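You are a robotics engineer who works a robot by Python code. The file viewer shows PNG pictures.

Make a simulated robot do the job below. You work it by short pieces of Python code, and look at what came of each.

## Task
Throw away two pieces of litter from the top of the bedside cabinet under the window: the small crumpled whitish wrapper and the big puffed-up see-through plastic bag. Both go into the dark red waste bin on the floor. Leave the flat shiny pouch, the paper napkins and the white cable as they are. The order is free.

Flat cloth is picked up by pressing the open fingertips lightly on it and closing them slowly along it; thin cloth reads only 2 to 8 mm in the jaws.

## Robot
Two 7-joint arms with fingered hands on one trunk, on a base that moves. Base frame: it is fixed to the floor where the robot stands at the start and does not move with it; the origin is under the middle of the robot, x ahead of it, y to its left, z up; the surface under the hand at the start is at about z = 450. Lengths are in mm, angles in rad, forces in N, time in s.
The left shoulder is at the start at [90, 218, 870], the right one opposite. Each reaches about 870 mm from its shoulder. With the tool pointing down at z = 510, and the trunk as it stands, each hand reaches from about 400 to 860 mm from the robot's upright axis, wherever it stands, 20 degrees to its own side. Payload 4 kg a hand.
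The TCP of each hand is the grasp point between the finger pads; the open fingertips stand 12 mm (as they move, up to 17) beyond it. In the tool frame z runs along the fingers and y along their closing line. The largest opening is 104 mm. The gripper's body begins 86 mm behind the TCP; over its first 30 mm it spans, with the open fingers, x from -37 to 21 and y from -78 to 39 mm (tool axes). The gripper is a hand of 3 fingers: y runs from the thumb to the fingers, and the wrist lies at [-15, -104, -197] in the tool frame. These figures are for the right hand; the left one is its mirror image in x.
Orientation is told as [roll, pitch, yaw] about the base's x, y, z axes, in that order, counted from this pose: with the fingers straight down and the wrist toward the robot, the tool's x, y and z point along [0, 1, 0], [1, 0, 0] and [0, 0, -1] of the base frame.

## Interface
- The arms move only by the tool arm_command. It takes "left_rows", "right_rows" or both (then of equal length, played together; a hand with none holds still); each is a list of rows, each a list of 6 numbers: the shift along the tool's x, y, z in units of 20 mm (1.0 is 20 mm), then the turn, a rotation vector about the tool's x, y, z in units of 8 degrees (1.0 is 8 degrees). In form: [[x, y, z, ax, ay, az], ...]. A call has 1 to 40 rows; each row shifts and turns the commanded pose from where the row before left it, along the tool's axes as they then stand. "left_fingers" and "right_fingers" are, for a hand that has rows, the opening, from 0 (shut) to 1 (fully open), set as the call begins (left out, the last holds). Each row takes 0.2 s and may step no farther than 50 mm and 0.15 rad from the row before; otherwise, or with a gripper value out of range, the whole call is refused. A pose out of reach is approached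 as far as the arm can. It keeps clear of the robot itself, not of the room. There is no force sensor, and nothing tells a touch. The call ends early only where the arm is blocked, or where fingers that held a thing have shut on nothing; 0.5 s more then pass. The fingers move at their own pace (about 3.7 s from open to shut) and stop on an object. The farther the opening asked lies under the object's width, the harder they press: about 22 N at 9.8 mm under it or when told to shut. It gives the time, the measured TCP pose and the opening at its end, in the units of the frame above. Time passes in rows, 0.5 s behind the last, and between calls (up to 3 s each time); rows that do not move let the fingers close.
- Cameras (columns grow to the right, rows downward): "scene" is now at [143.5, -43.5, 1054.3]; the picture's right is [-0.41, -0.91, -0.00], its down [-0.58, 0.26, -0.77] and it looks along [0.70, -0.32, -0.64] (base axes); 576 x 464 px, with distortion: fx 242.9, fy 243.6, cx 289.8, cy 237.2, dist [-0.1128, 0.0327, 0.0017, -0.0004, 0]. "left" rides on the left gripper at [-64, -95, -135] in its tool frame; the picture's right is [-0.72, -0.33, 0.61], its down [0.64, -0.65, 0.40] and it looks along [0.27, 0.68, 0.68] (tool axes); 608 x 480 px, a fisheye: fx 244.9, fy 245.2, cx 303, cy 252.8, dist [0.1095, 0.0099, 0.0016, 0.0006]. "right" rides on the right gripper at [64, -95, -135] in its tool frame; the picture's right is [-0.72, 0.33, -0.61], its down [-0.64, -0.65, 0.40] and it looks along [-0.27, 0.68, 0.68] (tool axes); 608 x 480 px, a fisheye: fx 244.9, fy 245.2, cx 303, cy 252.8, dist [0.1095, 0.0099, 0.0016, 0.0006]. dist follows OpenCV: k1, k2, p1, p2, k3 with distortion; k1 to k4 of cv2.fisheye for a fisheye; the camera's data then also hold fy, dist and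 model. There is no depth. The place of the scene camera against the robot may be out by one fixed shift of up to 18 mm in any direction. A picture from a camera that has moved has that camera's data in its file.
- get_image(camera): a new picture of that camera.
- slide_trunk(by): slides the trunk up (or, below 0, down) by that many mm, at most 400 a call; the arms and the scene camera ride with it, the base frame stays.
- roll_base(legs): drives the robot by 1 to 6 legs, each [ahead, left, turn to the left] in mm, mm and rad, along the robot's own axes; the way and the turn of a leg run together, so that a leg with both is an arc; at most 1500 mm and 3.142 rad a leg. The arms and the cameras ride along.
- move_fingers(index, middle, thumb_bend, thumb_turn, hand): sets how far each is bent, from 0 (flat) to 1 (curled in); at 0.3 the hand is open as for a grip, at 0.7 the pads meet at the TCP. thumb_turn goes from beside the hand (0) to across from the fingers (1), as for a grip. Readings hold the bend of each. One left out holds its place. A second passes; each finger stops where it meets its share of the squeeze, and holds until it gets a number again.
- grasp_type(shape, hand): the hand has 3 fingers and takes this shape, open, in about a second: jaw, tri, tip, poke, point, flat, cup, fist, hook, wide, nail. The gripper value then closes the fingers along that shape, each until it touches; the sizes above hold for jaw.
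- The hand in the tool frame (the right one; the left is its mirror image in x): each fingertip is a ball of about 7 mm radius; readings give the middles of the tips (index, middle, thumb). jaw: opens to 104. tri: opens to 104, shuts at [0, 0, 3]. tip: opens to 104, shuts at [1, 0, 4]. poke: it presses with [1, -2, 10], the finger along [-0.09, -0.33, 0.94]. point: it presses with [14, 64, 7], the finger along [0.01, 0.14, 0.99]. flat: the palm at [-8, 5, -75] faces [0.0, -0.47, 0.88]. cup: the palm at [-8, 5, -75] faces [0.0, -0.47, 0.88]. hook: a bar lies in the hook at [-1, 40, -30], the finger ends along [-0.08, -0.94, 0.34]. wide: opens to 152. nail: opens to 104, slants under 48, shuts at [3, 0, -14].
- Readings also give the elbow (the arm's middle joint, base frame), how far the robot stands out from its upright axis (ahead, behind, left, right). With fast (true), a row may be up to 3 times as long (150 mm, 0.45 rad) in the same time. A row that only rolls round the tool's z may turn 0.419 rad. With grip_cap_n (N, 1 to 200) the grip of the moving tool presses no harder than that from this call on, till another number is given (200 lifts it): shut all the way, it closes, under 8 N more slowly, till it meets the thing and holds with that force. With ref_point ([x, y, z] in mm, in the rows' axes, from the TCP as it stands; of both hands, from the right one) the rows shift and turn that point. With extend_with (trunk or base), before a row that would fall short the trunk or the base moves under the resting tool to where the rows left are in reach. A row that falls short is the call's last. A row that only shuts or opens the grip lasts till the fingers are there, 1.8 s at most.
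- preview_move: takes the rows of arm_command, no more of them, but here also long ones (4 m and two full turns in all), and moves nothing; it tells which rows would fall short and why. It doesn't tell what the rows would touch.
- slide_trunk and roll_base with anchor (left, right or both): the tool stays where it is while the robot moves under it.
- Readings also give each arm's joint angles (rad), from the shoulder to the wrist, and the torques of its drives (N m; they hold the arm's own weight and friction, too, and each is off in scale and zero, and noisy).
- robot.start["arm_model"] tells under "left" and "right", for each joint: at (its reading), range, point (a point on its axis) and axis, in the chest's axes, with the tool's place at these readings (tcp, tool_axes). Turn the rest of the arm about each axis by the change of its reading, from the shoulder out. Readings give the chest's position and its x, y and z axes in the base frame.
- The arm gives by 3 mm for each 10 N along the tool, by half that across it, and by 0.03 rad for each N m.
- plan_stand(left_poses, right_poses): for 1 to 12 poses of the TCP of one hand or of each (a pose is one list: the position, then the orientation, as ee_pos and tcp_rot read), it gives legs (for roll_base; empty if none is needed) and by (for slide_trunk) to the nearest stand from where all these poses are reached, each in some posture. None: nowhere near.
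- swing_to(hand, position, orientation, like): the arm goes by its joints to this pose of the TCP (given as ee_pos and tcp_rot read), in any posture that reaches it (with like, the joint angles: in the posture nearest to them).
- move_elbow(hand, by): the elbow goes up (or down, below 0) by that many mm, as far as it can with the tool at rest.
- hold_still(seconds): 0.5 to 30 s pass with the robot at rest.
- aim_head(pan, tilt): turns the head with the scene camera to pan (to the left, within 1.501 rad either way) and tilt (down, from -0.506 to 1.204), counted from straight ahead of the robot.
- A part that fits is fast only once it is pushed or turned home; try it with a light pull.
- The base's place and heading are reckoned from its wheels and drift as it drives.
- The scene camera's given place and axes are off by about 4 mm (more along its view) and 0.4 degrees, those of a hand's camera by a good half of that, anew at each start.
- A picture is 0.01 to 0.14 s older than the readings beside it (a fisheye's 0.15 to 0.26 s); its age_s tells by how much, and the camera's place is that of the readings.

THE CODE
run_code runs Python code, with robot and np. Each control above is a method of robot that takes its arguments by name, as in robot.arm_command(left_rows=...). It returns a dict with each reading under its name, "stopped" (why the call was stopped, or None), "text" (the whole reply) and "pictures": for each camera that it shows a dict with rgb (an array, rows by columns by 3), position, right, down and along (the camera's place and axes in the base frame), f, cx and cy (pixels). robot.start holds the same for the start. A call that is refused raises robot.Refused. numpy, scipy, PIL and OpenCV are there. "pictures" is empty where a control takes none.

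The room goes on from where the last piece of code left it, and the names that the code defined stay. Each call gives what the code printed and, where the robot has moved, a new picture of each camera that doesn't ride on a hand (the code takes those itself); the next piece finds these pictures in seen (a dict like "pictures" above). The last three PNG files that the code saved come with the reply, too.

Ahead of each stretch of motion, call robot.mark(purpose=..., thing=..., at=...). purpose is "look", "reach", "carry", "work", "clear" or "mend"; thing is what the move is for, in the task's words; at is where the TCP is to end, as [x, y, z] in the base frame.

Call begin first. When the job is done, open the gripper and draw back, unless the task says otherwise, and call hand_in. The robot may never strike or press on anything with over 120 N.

Request:
begin()

```text
The code runs in /workdir/runs/start0.
clock: 0.0
left_ee_pos: [610.2, -49.6, 978.8]
left_tcp_rot: [0.002, 0.001, 0.001]
left_grip_width: 103.7
left_shape: jaw
left_bend: [0.3, 0.3, 0.3, 0.97]
left_fingertips: [[-5.4, 57.8, 3.8], [11.9, 58.5, 3.6], [-0.4, -59.2, 2.0]]
left_joint angles: [1.782, 0.278, -0.461, 1.127, 0.712, -2.014, 0.808]
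left_joint torques: [17.28, 5.19, 5.83, 0.59, -0.29, 0.48, 0.14]
left_elbow: [397.7, 171.9, 951.4]
right_ee_pos: [400.2, -462.6, 748.1]
right_tcp_rot: [-0.002, 0.002, 0.0]
right_grip_width: 103.4
right_shape: jaw
right_bend: [0.3, 0.3, 0.3, 0.97]
right_fingertips: [[5.6, 58.7, 2.8], [-10.3, 58.3, 4.0], [0.7, -58.6, 1.7]]
right_joint angles: [-0.326, 1.267, 0.831, 2.157, 1.408, -1.524, 0.281]
right_joint torques: [3.39, 11.87, 5.4, 0.17, 0.03, 0.64, 0.08]
right_elbow: [28.8, -536.7, 772.3]
trunk travel left (down, up): [-261.0, 679.0]
robot x, y, heading: [-3.7, -1.4, -0.001]
stands out: [686.0, 305.0, 314.0, 603.0]
chest position: [2.2, -3.1, 844.0]
chest axes: [[1.0, 0.0, -0.0021], [0.0, 1.0, 0.0022], [0.0021, -0.0022, 1.0]]
head pan, tilt: [-0.422, 0.689]
at 0 s; pictures: scene
```

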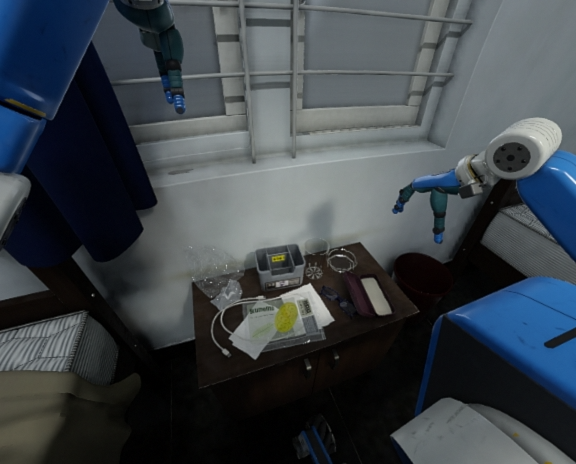

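```python
import cv2, json
from PIL import Image
print({k:(type(v)) for k,v in robot.start.items()})
P={}
for c in ['scene','left','right']:
    r=robot.get_image(camera=c)
    p=r['pictures'][c]; P[c]=p
    print(c,{k:v for k,v in p.items() if k!='rgb'})
def save(p,name,box=None,s=2,g=1.0):
    im=p['rgb'] if isinstance(p,dict) else p
    im=np.asarray(im)
    if box: im=im[box[1]:box[3],box[0]:box[2]]
    im=(255*(im/255.)**g).astype(np.uint8)
    im=cv2.resize(im,None,fx=s,fy=s,interpolation=cv2.INTER_CUBIC)
    Image.fromarray(im).save(name)
save(P['scene'],'a.png',(170,220,470,400),4,0.7)
save(P['left'],'b.png',None,2,0.7)
save(P['right'],'c.png',None,2,0.7)
print(robot.start['arm_model'])
```

```text
{'stopped': <class 'NoneType'>, 'text': <class 'str'>, 'clock': <class 'float'>, 'left_ee_pos': <class 'list'>, 'left_tcp_rot': <class 'list'>, 'left_grip_width': <class 'float'>, 'left_shape': <class 'str'>, 'left_bend': <class 'list'>, 'left_fingertips': <class 'list'>, 'left_joint angles': <class 'list'>, 'left_joint torques': <class 'list'>, 'left_elbow': <class 'list'>, 'right_ee_pos': <class 'list'>, 'right_tcp_rot': <class 'list'>, 'right_grip_width': <class 'float'>, 'right_shape': <class 'str'>, 'right_bend': <class 'list'>, 'right_fingertips': <class 'list'>, 'right_joint angles': <class 'list'>, 'right_joint torques': <class 'list'>, 'right_elbow': <class 'list'>, 'trunk travel left (down, up)': <class 'list'>, 'robot x, y, heading': <class 'list'>, 'stands out': <class 'list'>, 'chest position': <class 'list'>, 'chest axes': <class 'list'>, 'head pan, tilt': <class 'list'>, 'pictures': <class 'dict'>, 'arm_model': <class 'dict'>}
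scene {'position': array([ 143.5,  -43.5, 1054.3]), 'right': array([-0.4106, -0.9118, -0.0012]), 'down': array([-0.5818,  0.263 , -0.7697]), 'along': array([ 0.7021, -0.3154, -0.6384]), 'f': 242.9, 'cx': 289.8, 'cy': 237.2, 'fy': 243.6, 'dist': array([-0.1128,  0.0327,  0.0017, -0.0004,  0.    ]), 'model': 'radial', 'age_s': 0.03}
left {'position': array([ 516. , -113.9, 1114.3]), 'right': array([-0.3278, -0.7186, -0.6134]), 'down': array([-0.6529,  0.6416, -0.4027]), 'along': array([ 0.6828,  0.2684, -0.6795]), 'f': 244.9, 'cx': 303.0, 'cy': 252.8, 'fy': 245.2, 'dist': array([0.1095, 0.0099, 0.0016, 0.0006]), 'model': 'fisheye', 'age_s': 0.202}
right {'position': array([ 305.7, -397. ,  883.2]), 'right': array([ 0.3266, -0.7198,  0.6125]), 'down': array([-0.6536, -0.6402, -0.4037]), 'along': array([ 0.6827, -0.2685, -0.6795]), 'f': 244.9, 'cx': 303.0, 'cy': 252.8, 'fy': 245.2, 'dist': array([0.1095, 0.0099, 0.0016, 0.0006]), 'model': 'fisheye', 'age_s': 0.191}
{'left': {'at': [1.78198, 0.27751, -0.46077, 1.12801, 0.71227, -2.01376, 0.80861], 'range': [[-1.15192, 2.96706], [-0.40143, 2.56563], [-2.56563, 2.56563], [0.03491, 2.51327], [-2.86234, 2.86234], [-2.00713, 2.00713], [-3.00197, 3.00197]], 'point': [[68.2, 156.9, 0.7], [88.4, 219.6, 24.5], [182.2, 211.6, 43.3], [395.1, 172.6, 108.3], [448.6, 112.4, 178.3], [500.6, -29.3, 335.0], [533.8, -29.4, 291.2]], 'axis': [[0.0006, -0.956, -0.2934], [-0.2116, -0.2869, 0.9343], [-0.9771, 0.0829, -0.1958], [0.075, -0.7273, -0.6823], [-0.2389, 0.6512, -0.7204], [-0.576, -0.6923, -0.4347], [-0.6039, 0.0019, 0.7971]], 'slides': [False, False, False, False, False, False, False], 'tcp': [605.6, -44.9, 138.1], 'tool_axes': [[-0.0007, 1.0, -0.003], [1.0, 0.0008, 0.0026], [0.0026, -0.003, -1.0]]}, 'right': {'at': [-0.3255, 1.26746, 0.83043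, 2.15653, 1.40813, -1.5228, 0.281], 'range': [[-1.15192, 2.96706], [-0.40143, 2.56563], [-2.56563, 2.56563], [0.03491, 2.51327], [-2.86234, 2.86234], [-2.00713, 2.00713], [-3.00197, 3.00197]], 'point': [[68.2, -153.1, 1.4], [61.6, -222.8, 2.5], [44.2, -313.6, -23.2], [28.7, -534.3, -69.3], [119.3, -534.2, -12.9], [292.0, -473.5, 104.7], [325.2, -473.7, 60.9]], 'axis': [[-0.0006, -0.9547, 0.2977], [-0.9481, 0.0952, 0.3033], [-0.1809, -0.9461, -0.2686], [-0.5236, -0.1385, 0.8406], [0.7938, 0.2792, 0.5404], [0.2206, -0.9601, 0.172], [0.6042, -0.0039, -0.7968]], 'slides': [False, False, False, False, False, False, False], 'tcp': [397.0, -459.3, -92.3], 'tool_axes': [[0.0003, 1.0, -0.0046], [1.0, -0.0003, 0.003], [0.003, -0.0046, -1.0]]}}
at 0 s; pictures: a.png, b.png, c.png
```

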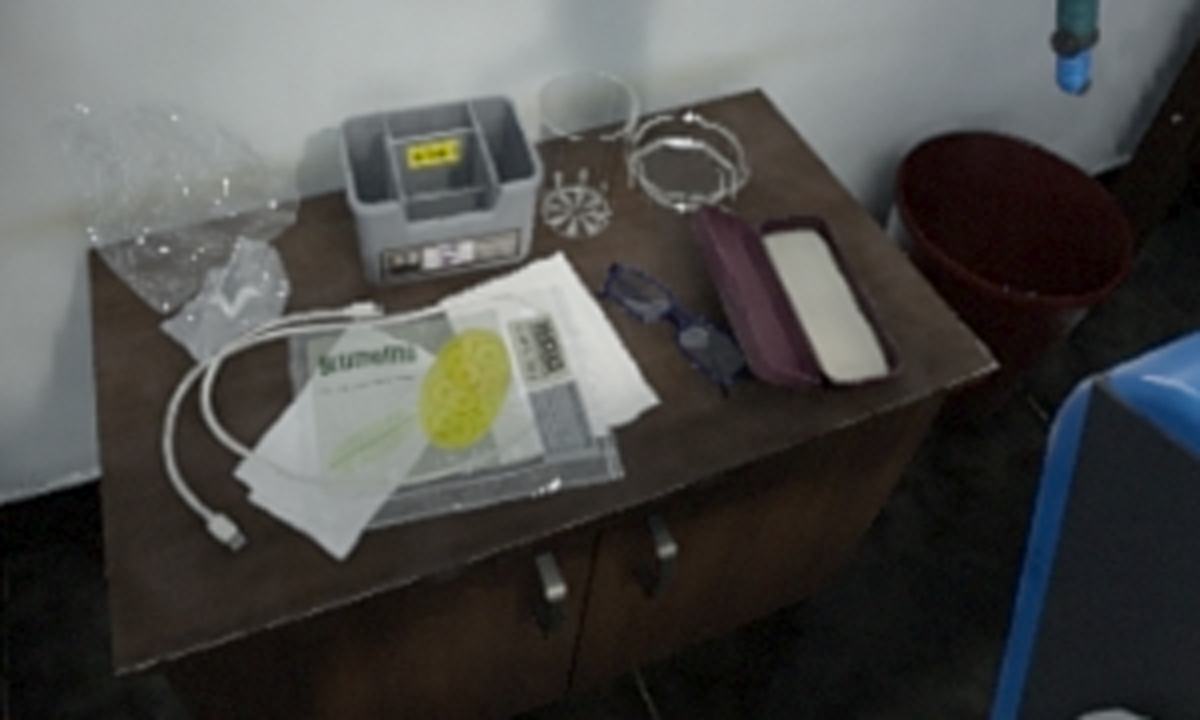

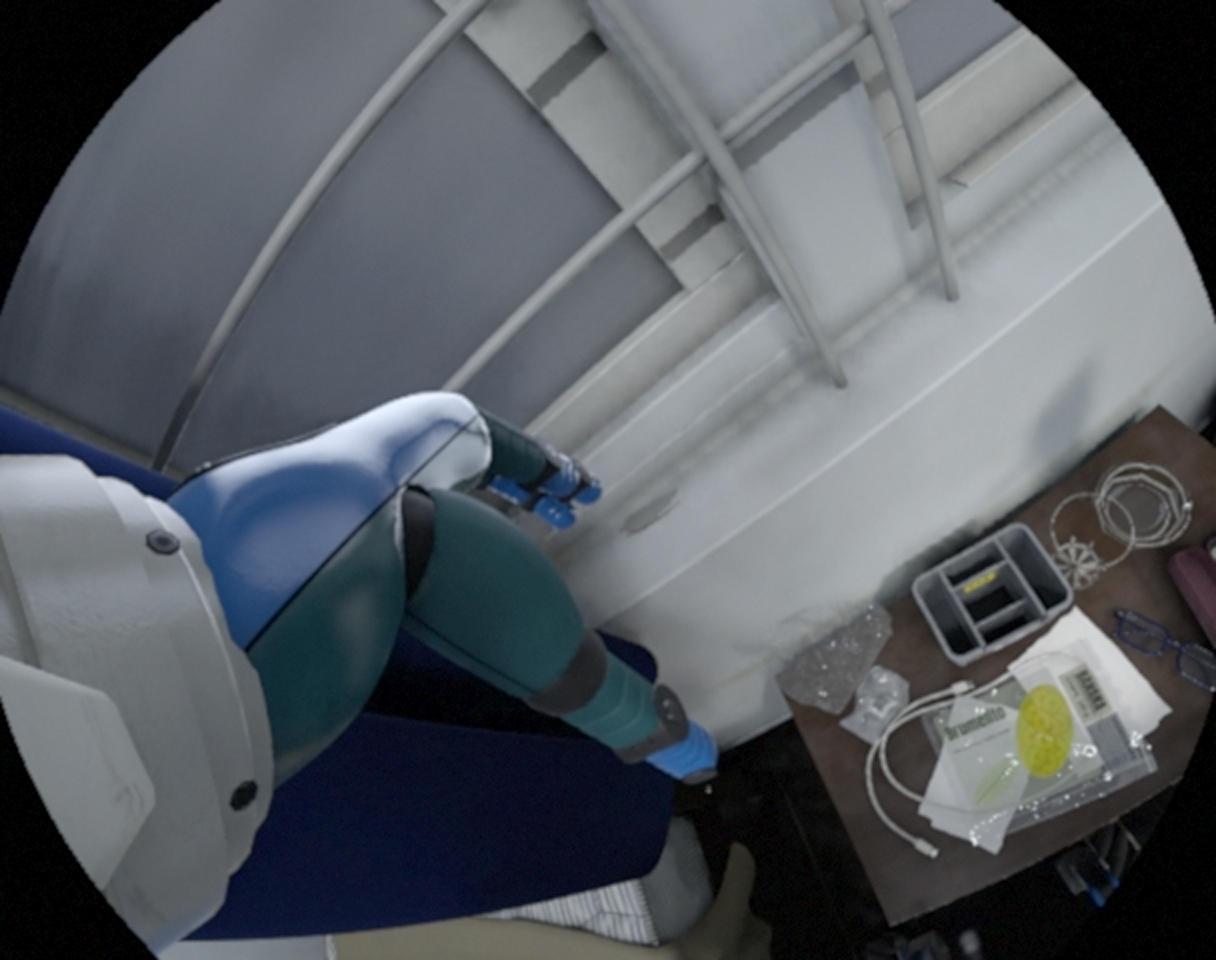

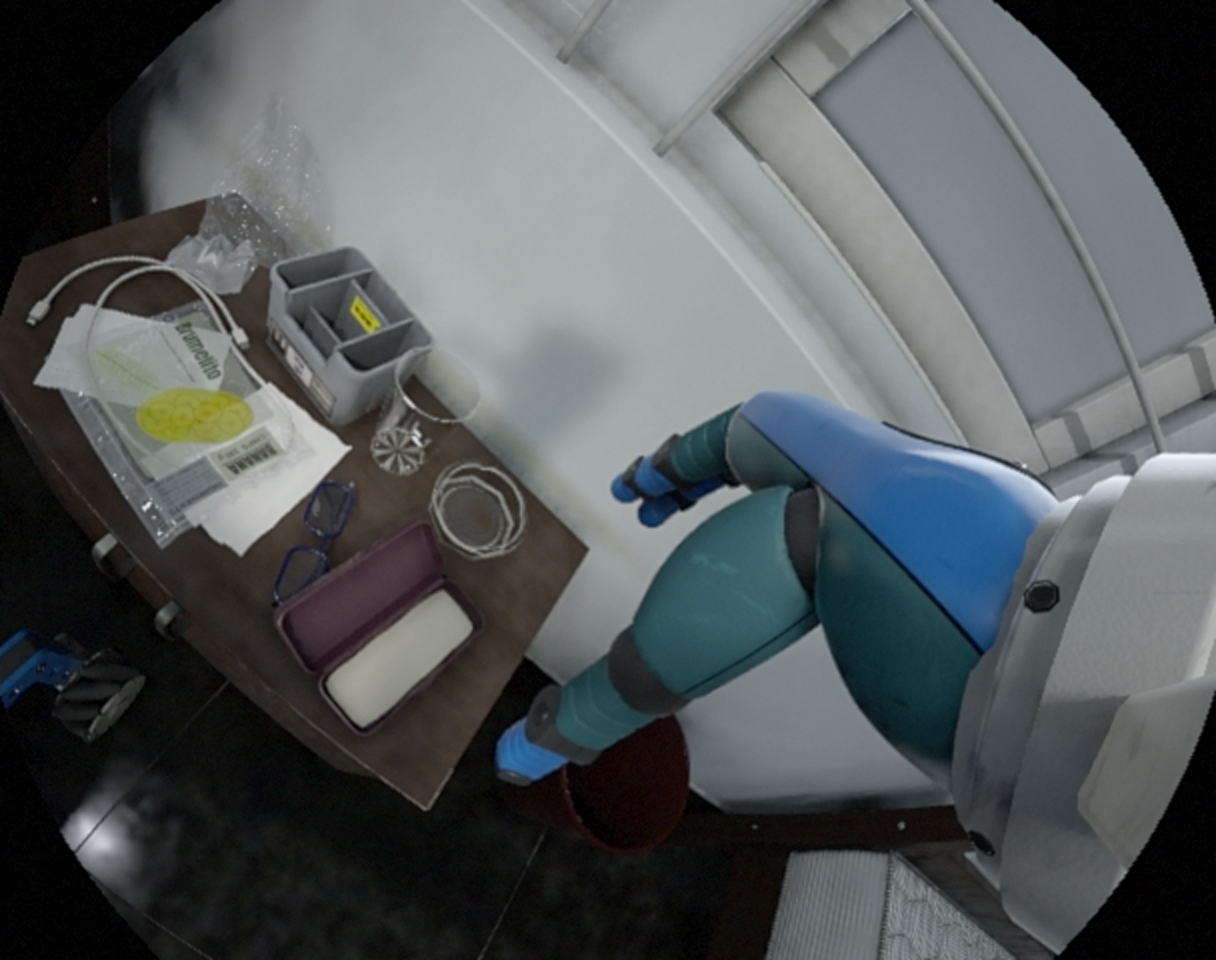

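```python
def ray(p,uv):
    K=np.array([[p['f'],0,p['cx']],[0,p['fy'],p['cy']],[0,0,1]])
    pt=np.array(uv,float).reshape(1,1,2)
    if p['model']=='fisheye': n=cv2.fisheye.undistortPoints(pt,K,np.array(p['dist'],float).reshape(4,1))[0,0]
    else: n=cv2.undistortPointsIter(pt,K,np.array(p['dist'],float),None,None,(3,100,1e-9))[0,0]
    d=n[0]*p['right']+n[1]*p['down']+p['along']
    return np.array(p['position'],float),d/np.linalg.norm(d)
def proj(p,X):
    X=np.atleast_2d(np.array(X,float))-p['position']
    c=np.stack([X@p['right'],X@p['down'],X@p['along']],1)
    k=p['dist']
    if p['model']=='fisheye':
        r=np.hypot(c[:,0],c[:,1]); th=np.arctan2(r,c[:,2])
        td=th*(1+k[0]*th**2+k[1]*th**4+k[2]*th**6+k[3]*th**8)
        x=c[:,0]/np.maximum(r,1e-9)*td; y=c[:,1]/np.maximum(r,1e-9)*td
    else:
        a=c[:,0]/c[:,2]; b=c[:,1]/c[:,2]; r2=a*a+b*b
        s=1+k[0]*r2+k[1]*r2*r2+k[4]*r2**3
        x=a*s+2*k[2]*a*b+k[3]*(r2+2*a*a); y=b*s+k[2]*(r2+2*b*b)+2*k[3]*a*b
    return np.stack([p['f']*x+p['cx'],p['fy']*y+p['cy']],1)
def onz(p,uv,z):
    o,d=ray(p,uv); return o+d*(z-o[2])/d[2]
def tri(*obs):
    A=np.zeros((3,3));b=np.zeros(3);R=[]
    for p,uv in obs:
        o,d=ray(p,uv);M=np.eye(3)-np.outer(d,d);A+=M;b+=M@o;R.append((o,M))
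    X=np.linalg.solve(A,b)
    return X.round(1),[round(float(np.linalg.norm(M@(X-o))),1) for o,M in R]
S,L,R_=P['scene'],P['left'],P['right']
def sa(u,v): return (170+(u+.5)/4-.5,220+(v+.5)/4-.5)
def h(u,v): return ((u+.5)/2-.5,(v+.5)/2-.5)
print('back right',tri((S,sa(760,88)),(L,h(1160,405)),(R_,h(588,548))))
print('front right',tri((S,sa(998,367)),(R_,h(428,809))))
print('front left',tri((S,sa(115,673)),(L,h(892,924)),(R_,h(22,258))))
print('back left',tri((S,sa(90,250)),(L,h(777,678)),(R_,h(238,192))))
print('plug',tri((S,sa(228,533)),(L,h(926,848)),(R_,h(37,312))))
print('plug2',tri((S,sa(365,310)),(L,h(962,688)),(R_,h(241,338))))
print('wrapper',tri((S,sa(235,295)),(L,h(878,700)),(R_,h(215,258))))
save(S,'a.png',(175,232,265,322),10,0.8)
save(L,'b.png',(375,285,475,385),10,0.8)
save(R_,'c.png',(70,40,190,160),8,0.8)
```

```text
back right (array([ 664.7, -569.1,  456.4]), [2.3, 0.2, 2.5])
front right (array([ 339. , -543.7,  456.8]), [1.1, 1.1])
front left (array([420. ,  58.4, 466.8]), [26.6, 24.3, 48.6])
back left (array([717.8,  36.7, 458.1]), [4.5, 2.6, 2.9])
plug (array([449.2, -10.7, 459.8]), [3.2, 0.2, 3.1])
plug2 (array([ 573.6, -145. ,  460.4]), [4.1, 1.2, 3.3])
wrapper (array([614.6, -58.2, 474.8]), [3.8, 0.8, 4.4])
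at 0 s; pictures: a.png, b.png, c.png
```

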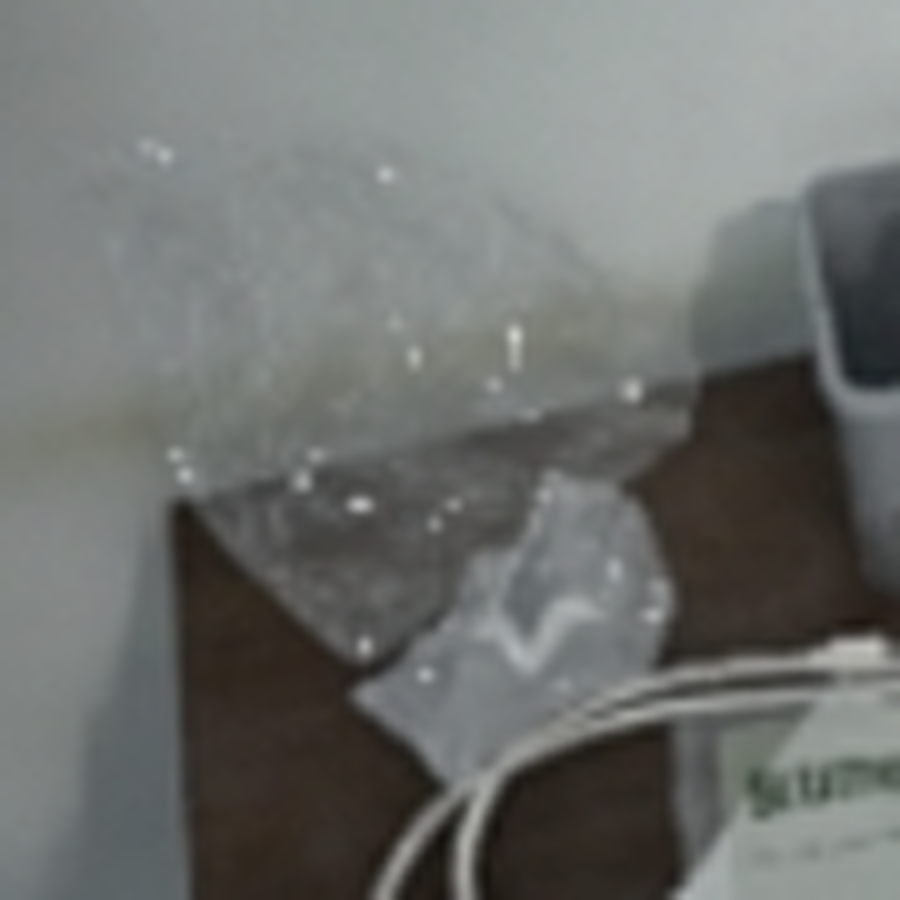

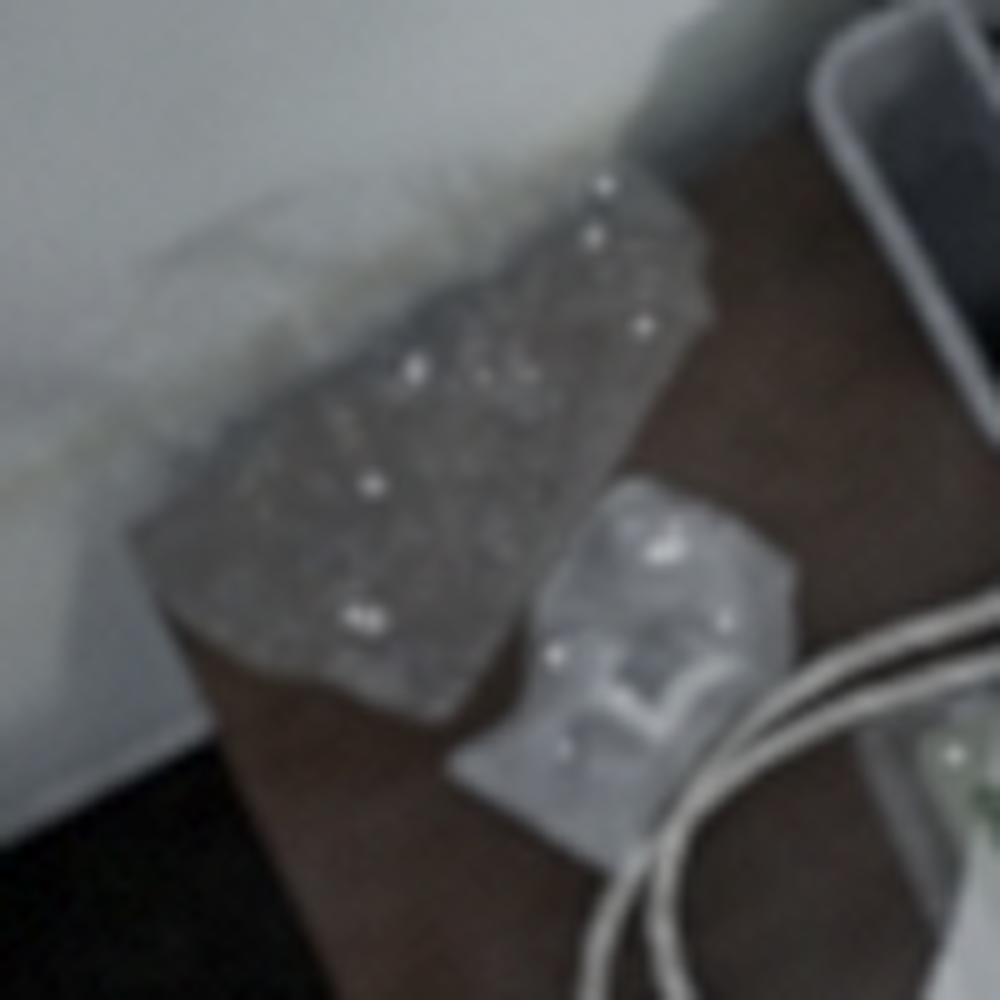

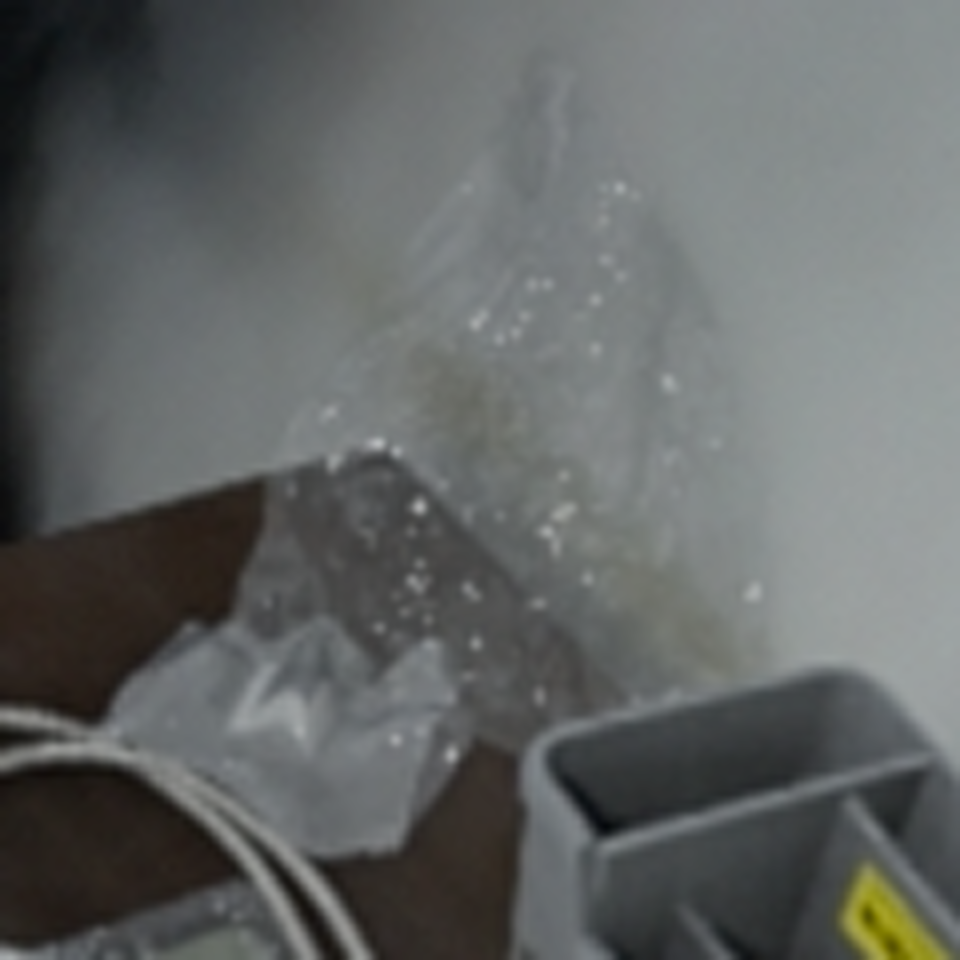

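```python
def avg(c,n=8):
    ps=[robot.get_image(camera=c)['pictures'][c] for i in range(n)]
    p=dict(ps[-1]); st=np.stack([q['rgb'].astype(float) for q in ps]); p['rgb']=st.mean(0); print(c,'std',st.std(0).mean())
    return p
S=avg('scene');L=avg('left');R_=avg('right')
def ortho(p,z,x0,x1,y0,y1,s=3,g=0.8,grid=50):
    xs=np.arange(x1,x0,-1/s); ys=np.arange(y1,y0,-1/s)
    Y,X=np.meshgrid(ys,xs)
    uv=proj(p,np.stack([X.ravel(),Y.ravel(),np.full(X.size,z)],1)).reshape(X.shape+(2,)).astype(np.float32)
    im=cv2.remap(np.asarray(p['rgb']).astype(np.float32),uv[...,0],uv[...,1],cv2.INTER_CUBIC).clip(0,255)
    im=np.ascontiguousarray((255*(im/255)**g).astype(np.uint8))
    for x in range(int(np.ceil(x0/grid)*grid),int(x1),grid):
        r=int((x1-x)*s); cv2.line(im,(0,r),(im.shape[1],r),(0,160,0),1); cv2.putText(im,str(x),(2,r-2),0,.45,(255,255,0),1)
    for y in range(int(np.ceil(y0/grid)*grid),int(y1),grid):
        c=int((y1-y)*s); cv2.line(im,(c,0),(c,im.shape[0]),(0,160,0),1); cv2.putText(im,str(y),(c+2,12),0,.45,(255,255,0),1)
    return im
Image.fromarray(np.hstack([ortho(p,456,520,780,-180,80,2.2) for p in (L,S,R_)])).save('a.png')
def enh(p,box,s,sig=10,k=5):
    im=np.asarray(p['rgb']).astype(np.float32).mean(2)
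    im=im[box[1]:box[3],box[0]:box[2]]
    im=cv2.resize(im,None,fx=s,fy=s,interpolation=cv2.INTER_CUBIC)
    return (128+k*(im-cv2.GaussianBlur(im,(0,0),sig*s))).clip(0,255).astype(np.uint8)
Image.fromarray(np.hstack([enh(S,(170,225,270,325),6,5,7),enh(L,(370,280,470,380),6,5,7),enh(R_,(70,35,190,155),5,5,7)])).save('b.png')
save(S,'c.png',(360,170,576,360),5,0.5)
print(robot.get_image(camera='scene')['text'])
```

```text
scene std 0.6884612662828157
left std 2.5226531848318996
right std 3.206861755983985
taken
at 0 s; pictures: a.png, b.png, c.png
```

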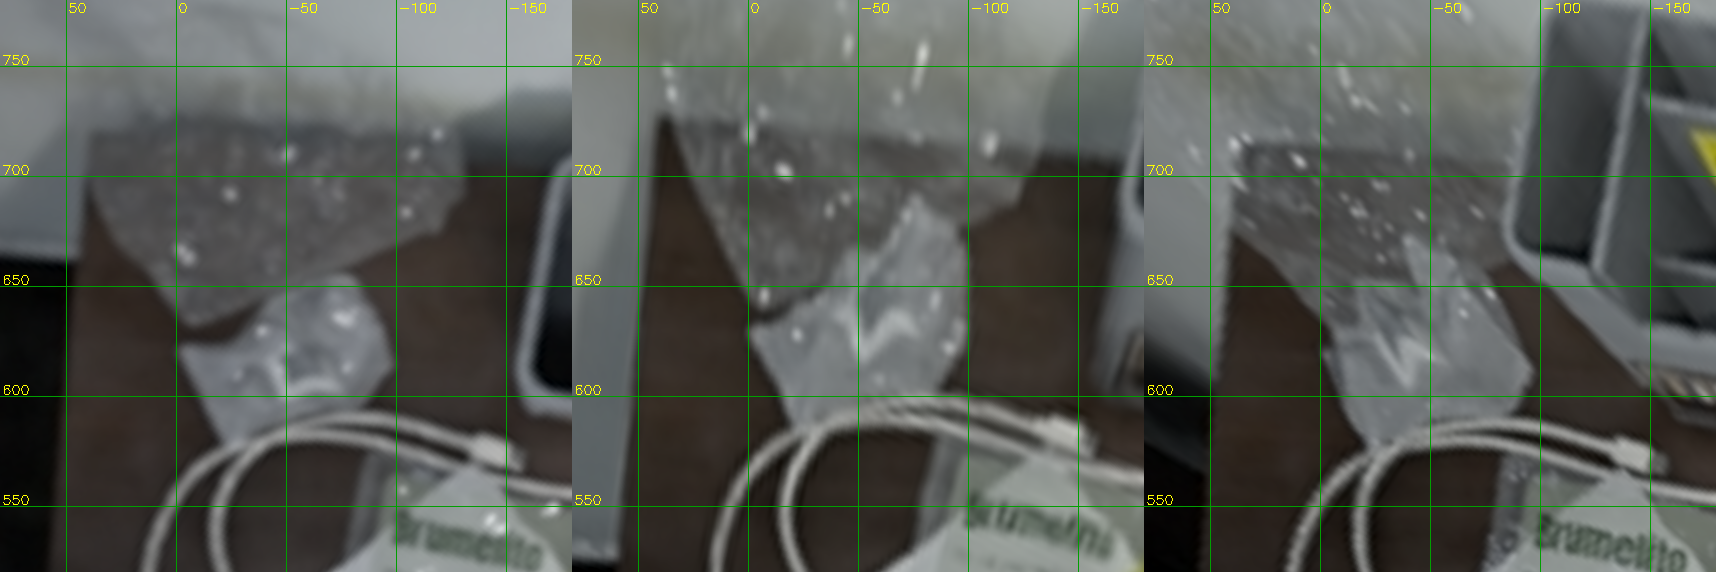

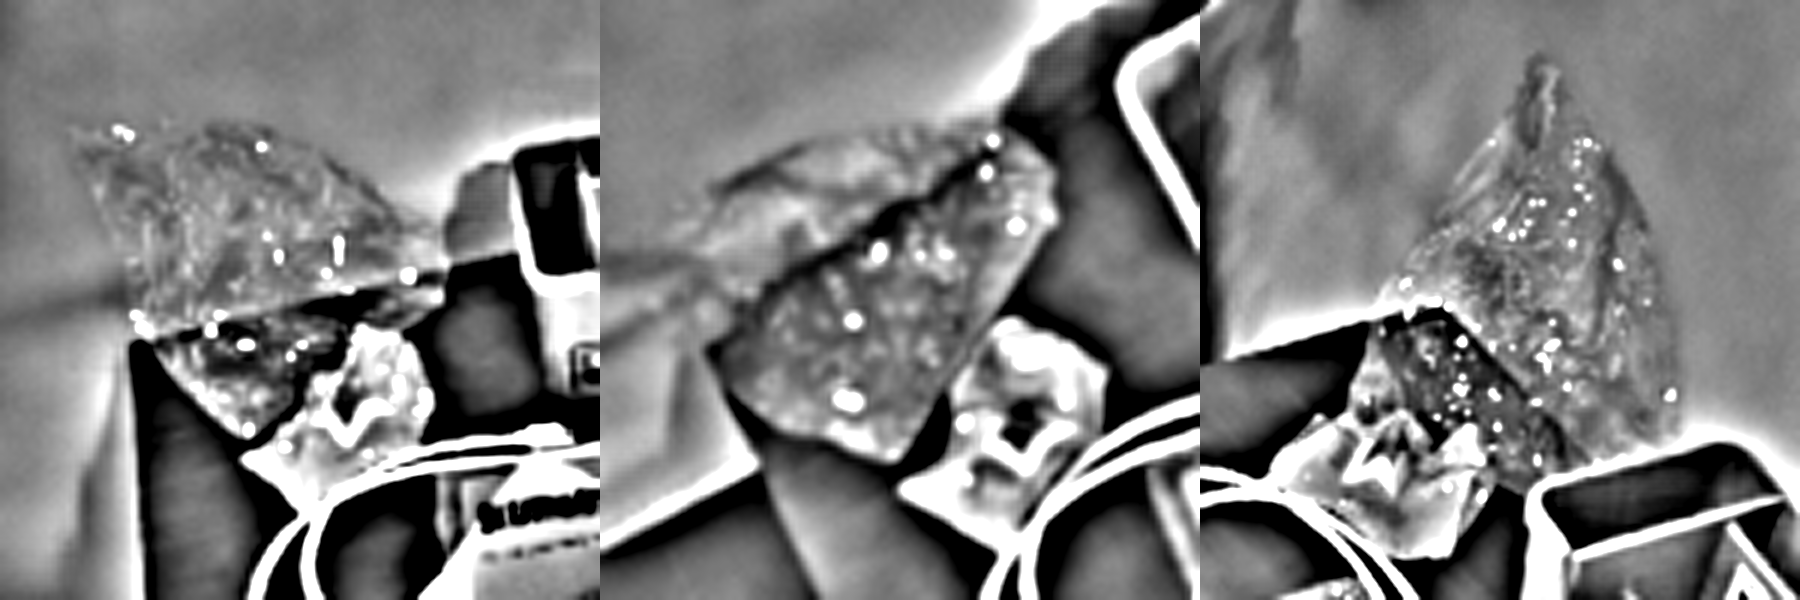

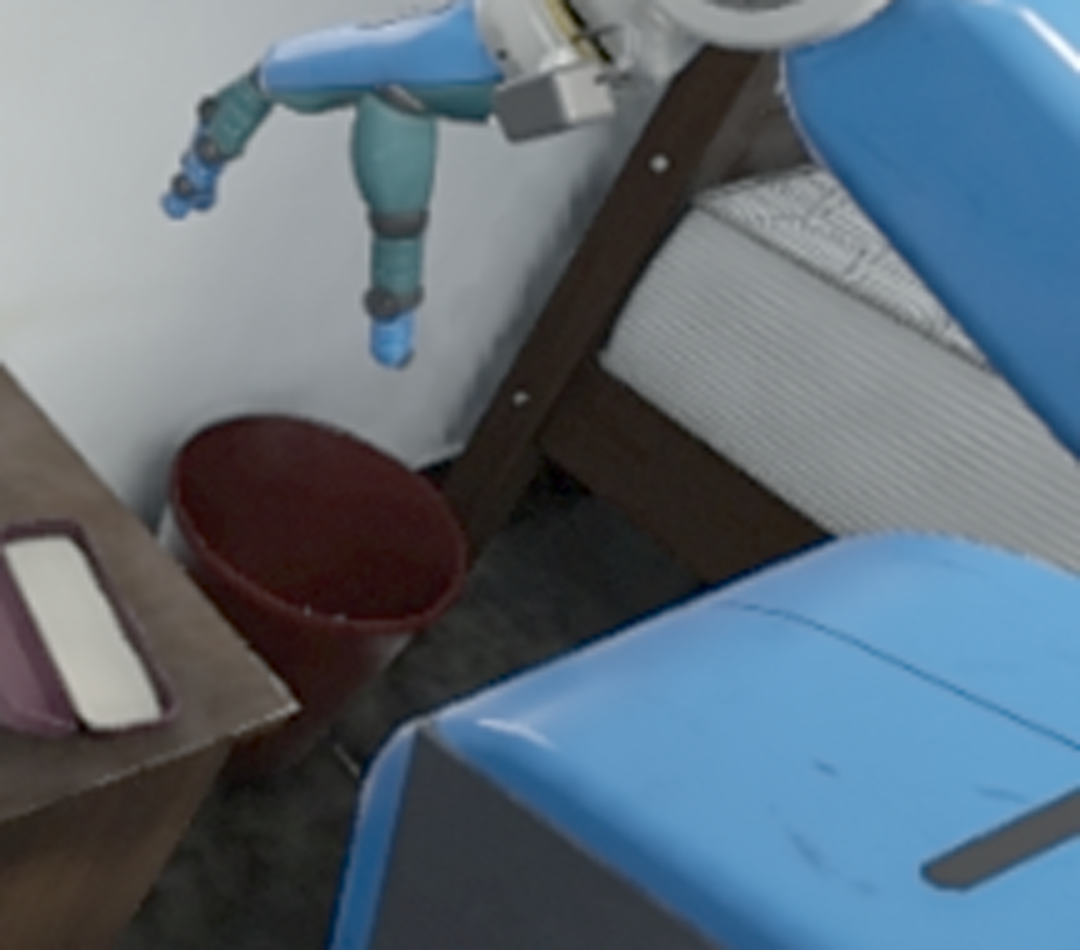

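```python
from scipy.optimize import least_squares
def cv(box,s,pts,off=0): return np.array([(box[0]+(u-off+.5)/s-.5,box[1]+(v+.5)/s-.5) for u,v in pts])
rimS=cv((360,170),5,[(172,490),(183,447),(225,420),(280,415),(345,432),(410,470),(455,520),(467,565),(448,608),(400,632),(330,628),(260,598),(200,548)])
save(R_,'c.png',(230,320,400,450),6,0.45)
bagS=cv((170,225),6,[(68,130),(120,122),(170,130),(230,118),(290,135),(350,165),(400,205),(445,225),(448,295),(410,330),(330,390),(250,442),(200,400),(135,325),(120,250),(90,190)])
bagL=cv((370,280),6,[(655,240),(700,190),(790,140),(900,122),(1000,122),(1055,165),(1060,220),(1000,310),(950,390),(895,465),(820,440),(760,425),(720,380),(680,310)],600)
bagR=cv((70,35),5,[(1535,50),(1562,70),(1570,125),(1605,145),(1650,220),(1675,320),(1685,420),(1680,500),(1600,540),(1520,495),(1430,460),(1345,420),(1365,330),(1390,275),(1440,215),(1475,145),(1510,110)],1200)
wrS=cv((175,232),10,[(348,695),(440,620),(475,555),(510,545),(550,470),(635,490),(678,600),(660,670),(560,730),(455,792)])
wrL=cv((375,285),10,[(445,765),(520,705),(535,600),(610,485),(660,478),(797,565),(800,660),(700,770),(620,875)])
wrR=cv((70,40),8,[(103,720),(130,675),(190,622),(235,622),(270,640),(325,615),(375,675),(435,637),(472,725),(400,850),(310,858),(220,790)])
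def hull(polys,rng,st=2):
    g=np.stack(np.meshgrid(*[np.arange(a,b,st) for a,b in rng],indexing='ij'),-1).reshape(-1,3).astype(float)
    for p,poly in polys:
        m=np.zeros((480*8,608*8),np.uint8); cv2.fillPoly(m,[np.round(poly*8).astype(np.int32)],1)
        uv=np.round(proj(p,g)*8).astype(int); g=g[m[uv[:,1].clip(0,3839),uv[:,0].clip(0,4863)]>0]
    return g
# scene cam correction
obs=[(sa(760,88),h(1160,405),h(588,548)),(sa(90,250),h(777,678),h(238,192)),(sa(228,533),h(926,848),h(37,312)),(sa(365,310),h(962,688),h(241,338))]
XX=[tri((L,b),(R_,c)) for a,b,c in obs]; print(XX)
def f(d):
    q=dict(S); q['position']=S['position']+d
    return np.concatenate([proj(q,X[0])[0]-o[0] for X,o in zip(XX,obs)]+[d*0.05])
r=least_squares(f,np.zeros(3)); print(r.x,r.fun.round(1)); dS=r.x
S2=dict(S); S2['position']=S['position']+dS
B=hull([(S2,bagS),(L,bagL),(R_,bagR)],[(580,780),(-170,100),(452,680)],3)
W=hull([(S2,wrS),(L,wrL),(R_,wrR)],[(550,700),(-130,30),(450,540)],2)
for nm,H_,st in (('bag',B,15),('wr',W,6)):
    for z in np.arange(H_[:,2].min(),H_[:,2].max()+1,st):
        q=H_[abs(H_[:,2]-z)<1]
        if len(q): print(nm,z,q.min(0)[:2],q.max(0)[:2],q.mean(0)[:2].round())
def slices(H_,zs,x0,x1,y0,y1,s=2):
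    out=[]
    for z in zs:
        im=np.zeros((int((x1-x0)*s),int((y1-y0)*s),3),np.uint8)
        for q in H_[abs(H_[:,2]-z)<1.6]: cv2.circle(im,(int((y1-q[1])*s),int((x1-q[0])*s)),3,(200,200,200),-1)
        for x in range(x0//50*50,x1,50): cv2.line(im,(0,int((x1-x)*s)),(2000,int((x1-x)*s)),(0,150,0)); cv2.putText(im,str(x),(0,int((x1-x)*s)),0,.4,(255,255,0))
        for y in range(y0//50*50,y1,50): cv2.line(im,(int((y1-y)*s),0),(int((y1-y)*s),2000),(0,150,0)); cv2.putText(im,str(y),(int((y1-y)*s),10),0,.4,(255,255,0))
        cv2.putText(im,'z%d'%z,(40,im.shape[0]-10),0,.7,(255,0,0),2); out.append(im)
    return np.hstack(out)
Image.fromarray(np.vstack([slices(B,[460,480,500,520],560,760,-140,70),slices(B,[540,560,580,600],560,760,-140,70),slices(W,[458,468,478,488],560,760,-140,70)])).save('a.png')
```

```text
[(array([ 665.2, -570.8,  452.7]), [0.9, 0.9]), (array([717.1,  36.4, 455.1]), [1.3, 1.3]), (array([448. ,  -9.9, 456.2]), [0.8, 0.8]), (array([ 572.9, -144.8,  455.8]), [0.0, 0.0])]
[-3.81838919 -0.813074   -5.30111544] [-0.2 -0.5  0.5 -0.1 -0.3  0.1  0.1  0.4 -0.2 -0.  -0.3]
bag 452.0 [ 634. -119.] [778.  34.] [714. -38.]
bag 467.0 [ 631. -128.] [778.  34.] [709. -40.]
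bag 482.0 [ 628. -128.] [772.  31.] [704. -40.]
bag 497.0 [ 628. -128.] [766.  28.] [700. -42.]
bag 512.0 [ 625. -128.] [760.  25.] [696. -43.]
bag 527.0 [ 625. -125.] [754.  22.] [692. -44.]
bag 542.0 [ 622. -119.] [748.  19.] [689. -45.]
bag 557.0 [ 622. -110.] [742.  13.] [685. -45.]
bag 572.0 [ 622. -104.] [736.  10.] [681. -45.]
bag 587.0 [622. -98.] [724.   4.] [672. -47.]
bag 602.0 [619. -89.] [709.   1.] [662. -50.]
bag 617.0 [619. -83.] [682. -20.] [650. -56.]
bag 632.0 [619. -77.] [658. -44.] [637. -63.]
wr 450.0 [586. -92.] [656.  -4.] [617. -50.]
wr 456.0 [580. -96.] [654.  -2.] [615. -52.]
wr 462.0 [578. -98.] [654.  -8.] [614. -53.]
wr 468.0 [578. -98.] [652. -14.] [614. -56.]
wr 474.0 [578. -98.] [650. -18.] [613. -59.]
wr 480.0 [578. -98.] [648. -24.] [611. -62.]
wr 486.0 [578. -96.] [646. -30.] [609. -65.]
wr 492.0 [580. -96.] [642. -36.] [607. -69.]
wr 498.0 [580. -96.] [636. -40.] [605. -72.]
wr 504.0 [580. -94.] [632. -46.] [602. -74.]
wr 510.0 [580. -94.] [622. -52.] [598. -77.]
wr 516.0 [582. -94.] [612. -60.] [595. -81.]
wr 522.0 [586. -92.] [598. -76.] [592. -83.]
wr 528.0 [586. -92.] [594. -82.] [590. -86.]
wr 534.0 [586. -90.] [588. -88.] [587. -89.]
at 0 s; pictures: c.png, a.png
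```

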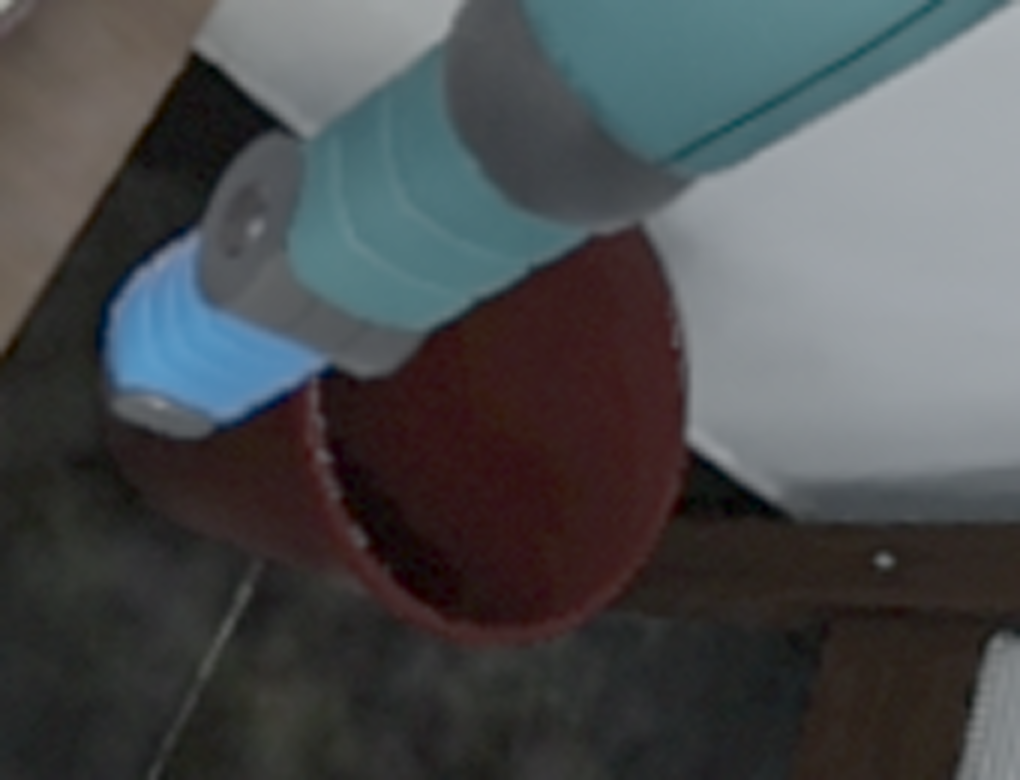

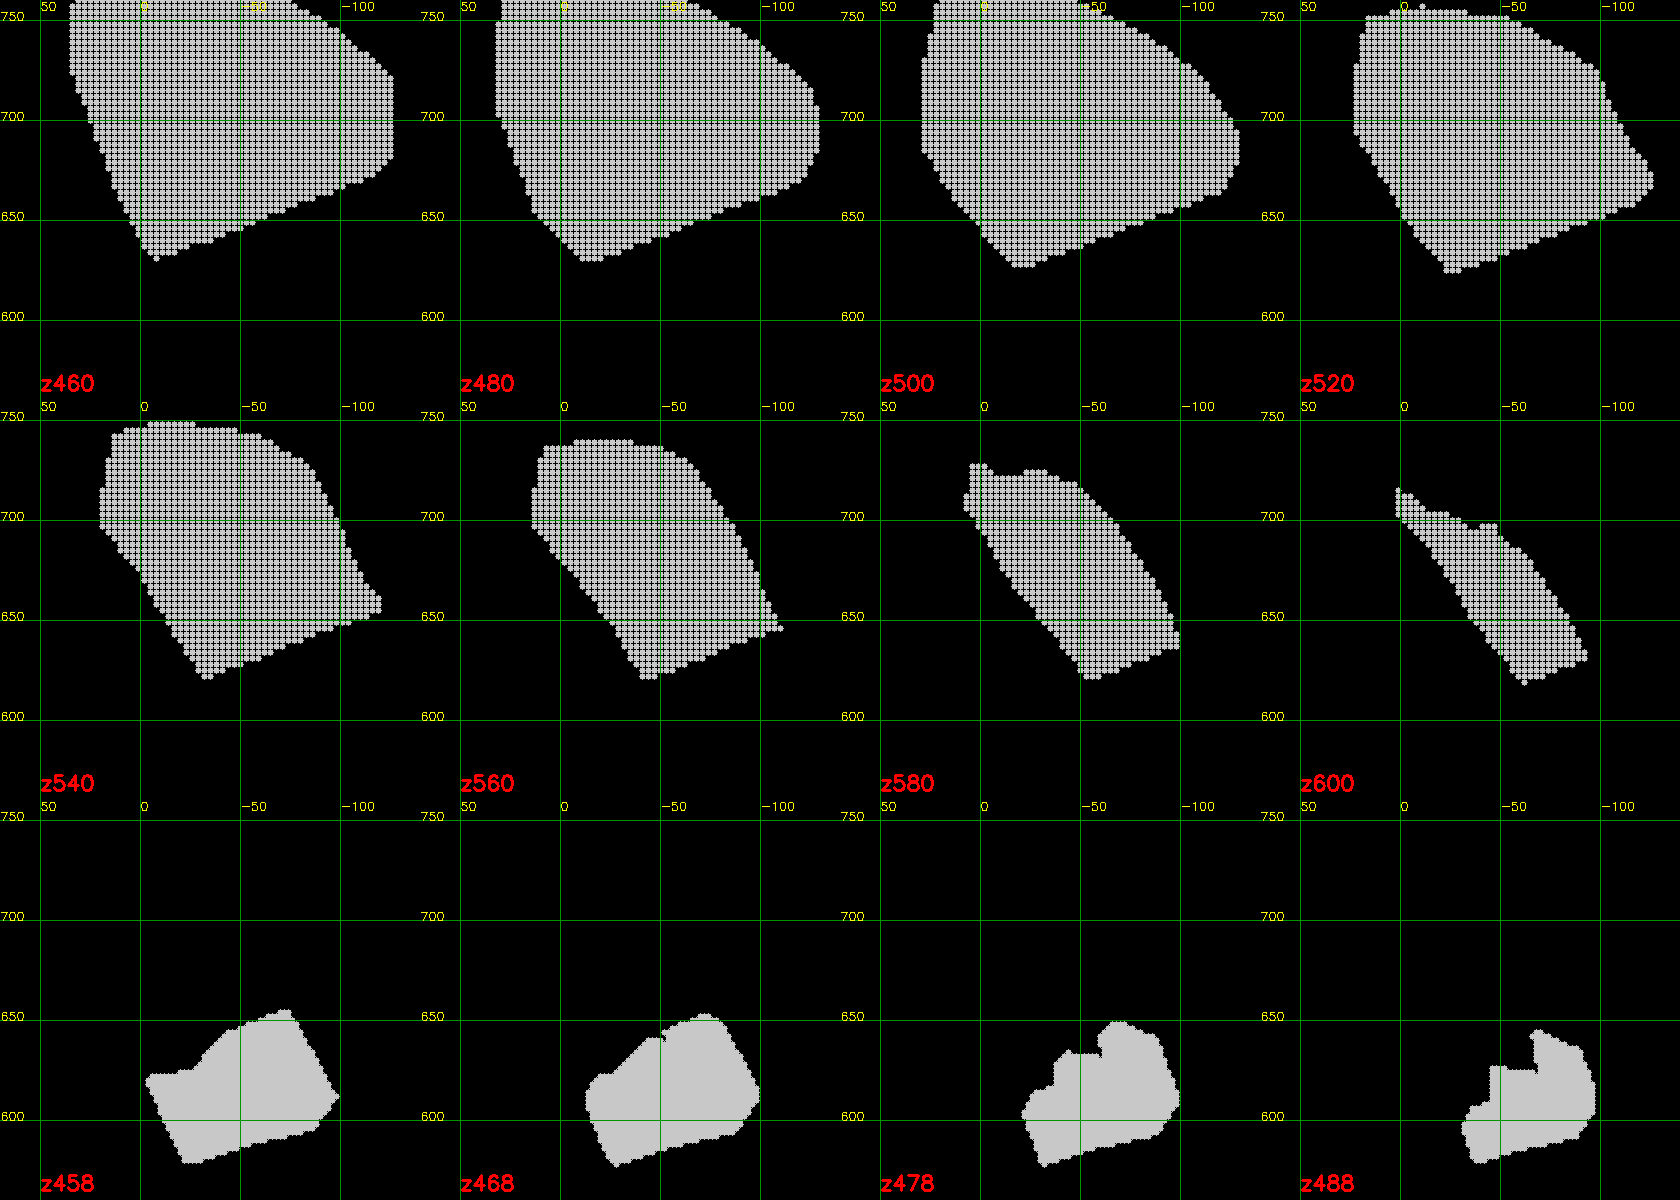

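```python
rimR=cv((230,320),6,[(305,385),(312,460),(345,550),(400,612),(460,642),(520,647),(590,615),(650,550),(685,460),(688,380),(670,290),(640,228)])
def f(x):
    return np.array([np.linalg.norm(onz(p,uv,x[2])[:2]-x[:2])-x[3] for p,rim in ((S2,rimS),(R_,rimR)) for uv in rim])
r=least_squares(f,[500,-850,280,110]); print('bin',r.x,r.fun.round(1)); BIN=r.x
print('bar1 foot',tri((S2,(253,162)),(L,h(842,386)),(R_,h(562,60))))
print('bar2 foot',tri((S2,(294,157)),(L,h(952,298)),(R_,h(660,152))))
print('bolt1',tri((S2,cv((360,170),5,[(520,398)])[0]),(R_,h(755,826))))
print('bolt2',tri((S2,cv((360,170),5,[(659,162)])[0]),(R_,h(901,825))))
for uv in cv((230,320),6,[(200,55),(300,135),(690,445),(790,515)]): print('wall floor R',onz(R_,uv,0).round())
for uv in [h(720,752),h(790,718)]: print('wall floor L',onz(L,uv,0).round())
print('bag tip',tri((S2,bagS[0]),(R_,bagR[0])))
print('wr peaks',tri((S2,cv((175,232),10,[(552,472)])[0]),(R_,cv((70,40),8,[(435,640)])[0])), tri((S2,cv((175,232),10,[(480,552)])[0]),(R_,cv((70,40),8,[(325,617)])[0])))
print('wr V',tri((S2,cv((175,232),10,[(528,665)])[0]),(L,cv((375,285),10,[(655,728)])[0]),(R_,cv((70,40),8,[(238,725)])[0])))
save(S,'a.png',None,2.4,0.55)
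Image.fromarray(np.hstack([ortho(p,455,280,780,-620,120,1.15,grid=100) for p in (L,R_)])).save('b.png')
```

```text
bin [ 538.30966336 -875.02977813  260.67539759  129.16490746] [ 0.1  0.4  0.4  0.9 -1.4 -2.2 -0.7 -1.3 -1.3  0.8  0.5 -1.7 -1.4 -0.1
  0.1  1.2  0.9  0.7  1.3 -0.5  0.4  2.   0.3  0.2  0.4]
bar1 foot (array([ 773.4, -216.4,  782.3]), [1.1, 2.1, 1.3])
bar2 foot (array([ 763.6, -335.7,  782.3]), [2.6, 3.1, 1.8])
bolt1 (array([  560. , -1199.2,   259.5]), [0.5, 0.5])
bolt2 (array([  533.8, -1128. ,   571.3]), [1.4, 1.4])
wall floor R [ 712. -737.    0.]
wall floor R [ 706. -831.    0.]
wall floor R [  666. -1262.     0.]
wall floor R [  657. -1396.    -0.]
wall floor L [782. 348.   0.]
wall floor L [762. 163.   0.]
bag tip (array([737.4,  33.2, 588.4]), [1.3, 1.3])
wr peaks (array([638.1, -74.7, 500.3]), [2.4, 2.4]) (array([624.9, -48.4, 492.6]), [1.6, 1.6])
wr V (array([598.7, -51.1, 470.1]), [1.4, 1.1, 1.8])
at 0 s; pictures: a.png, b.png
```

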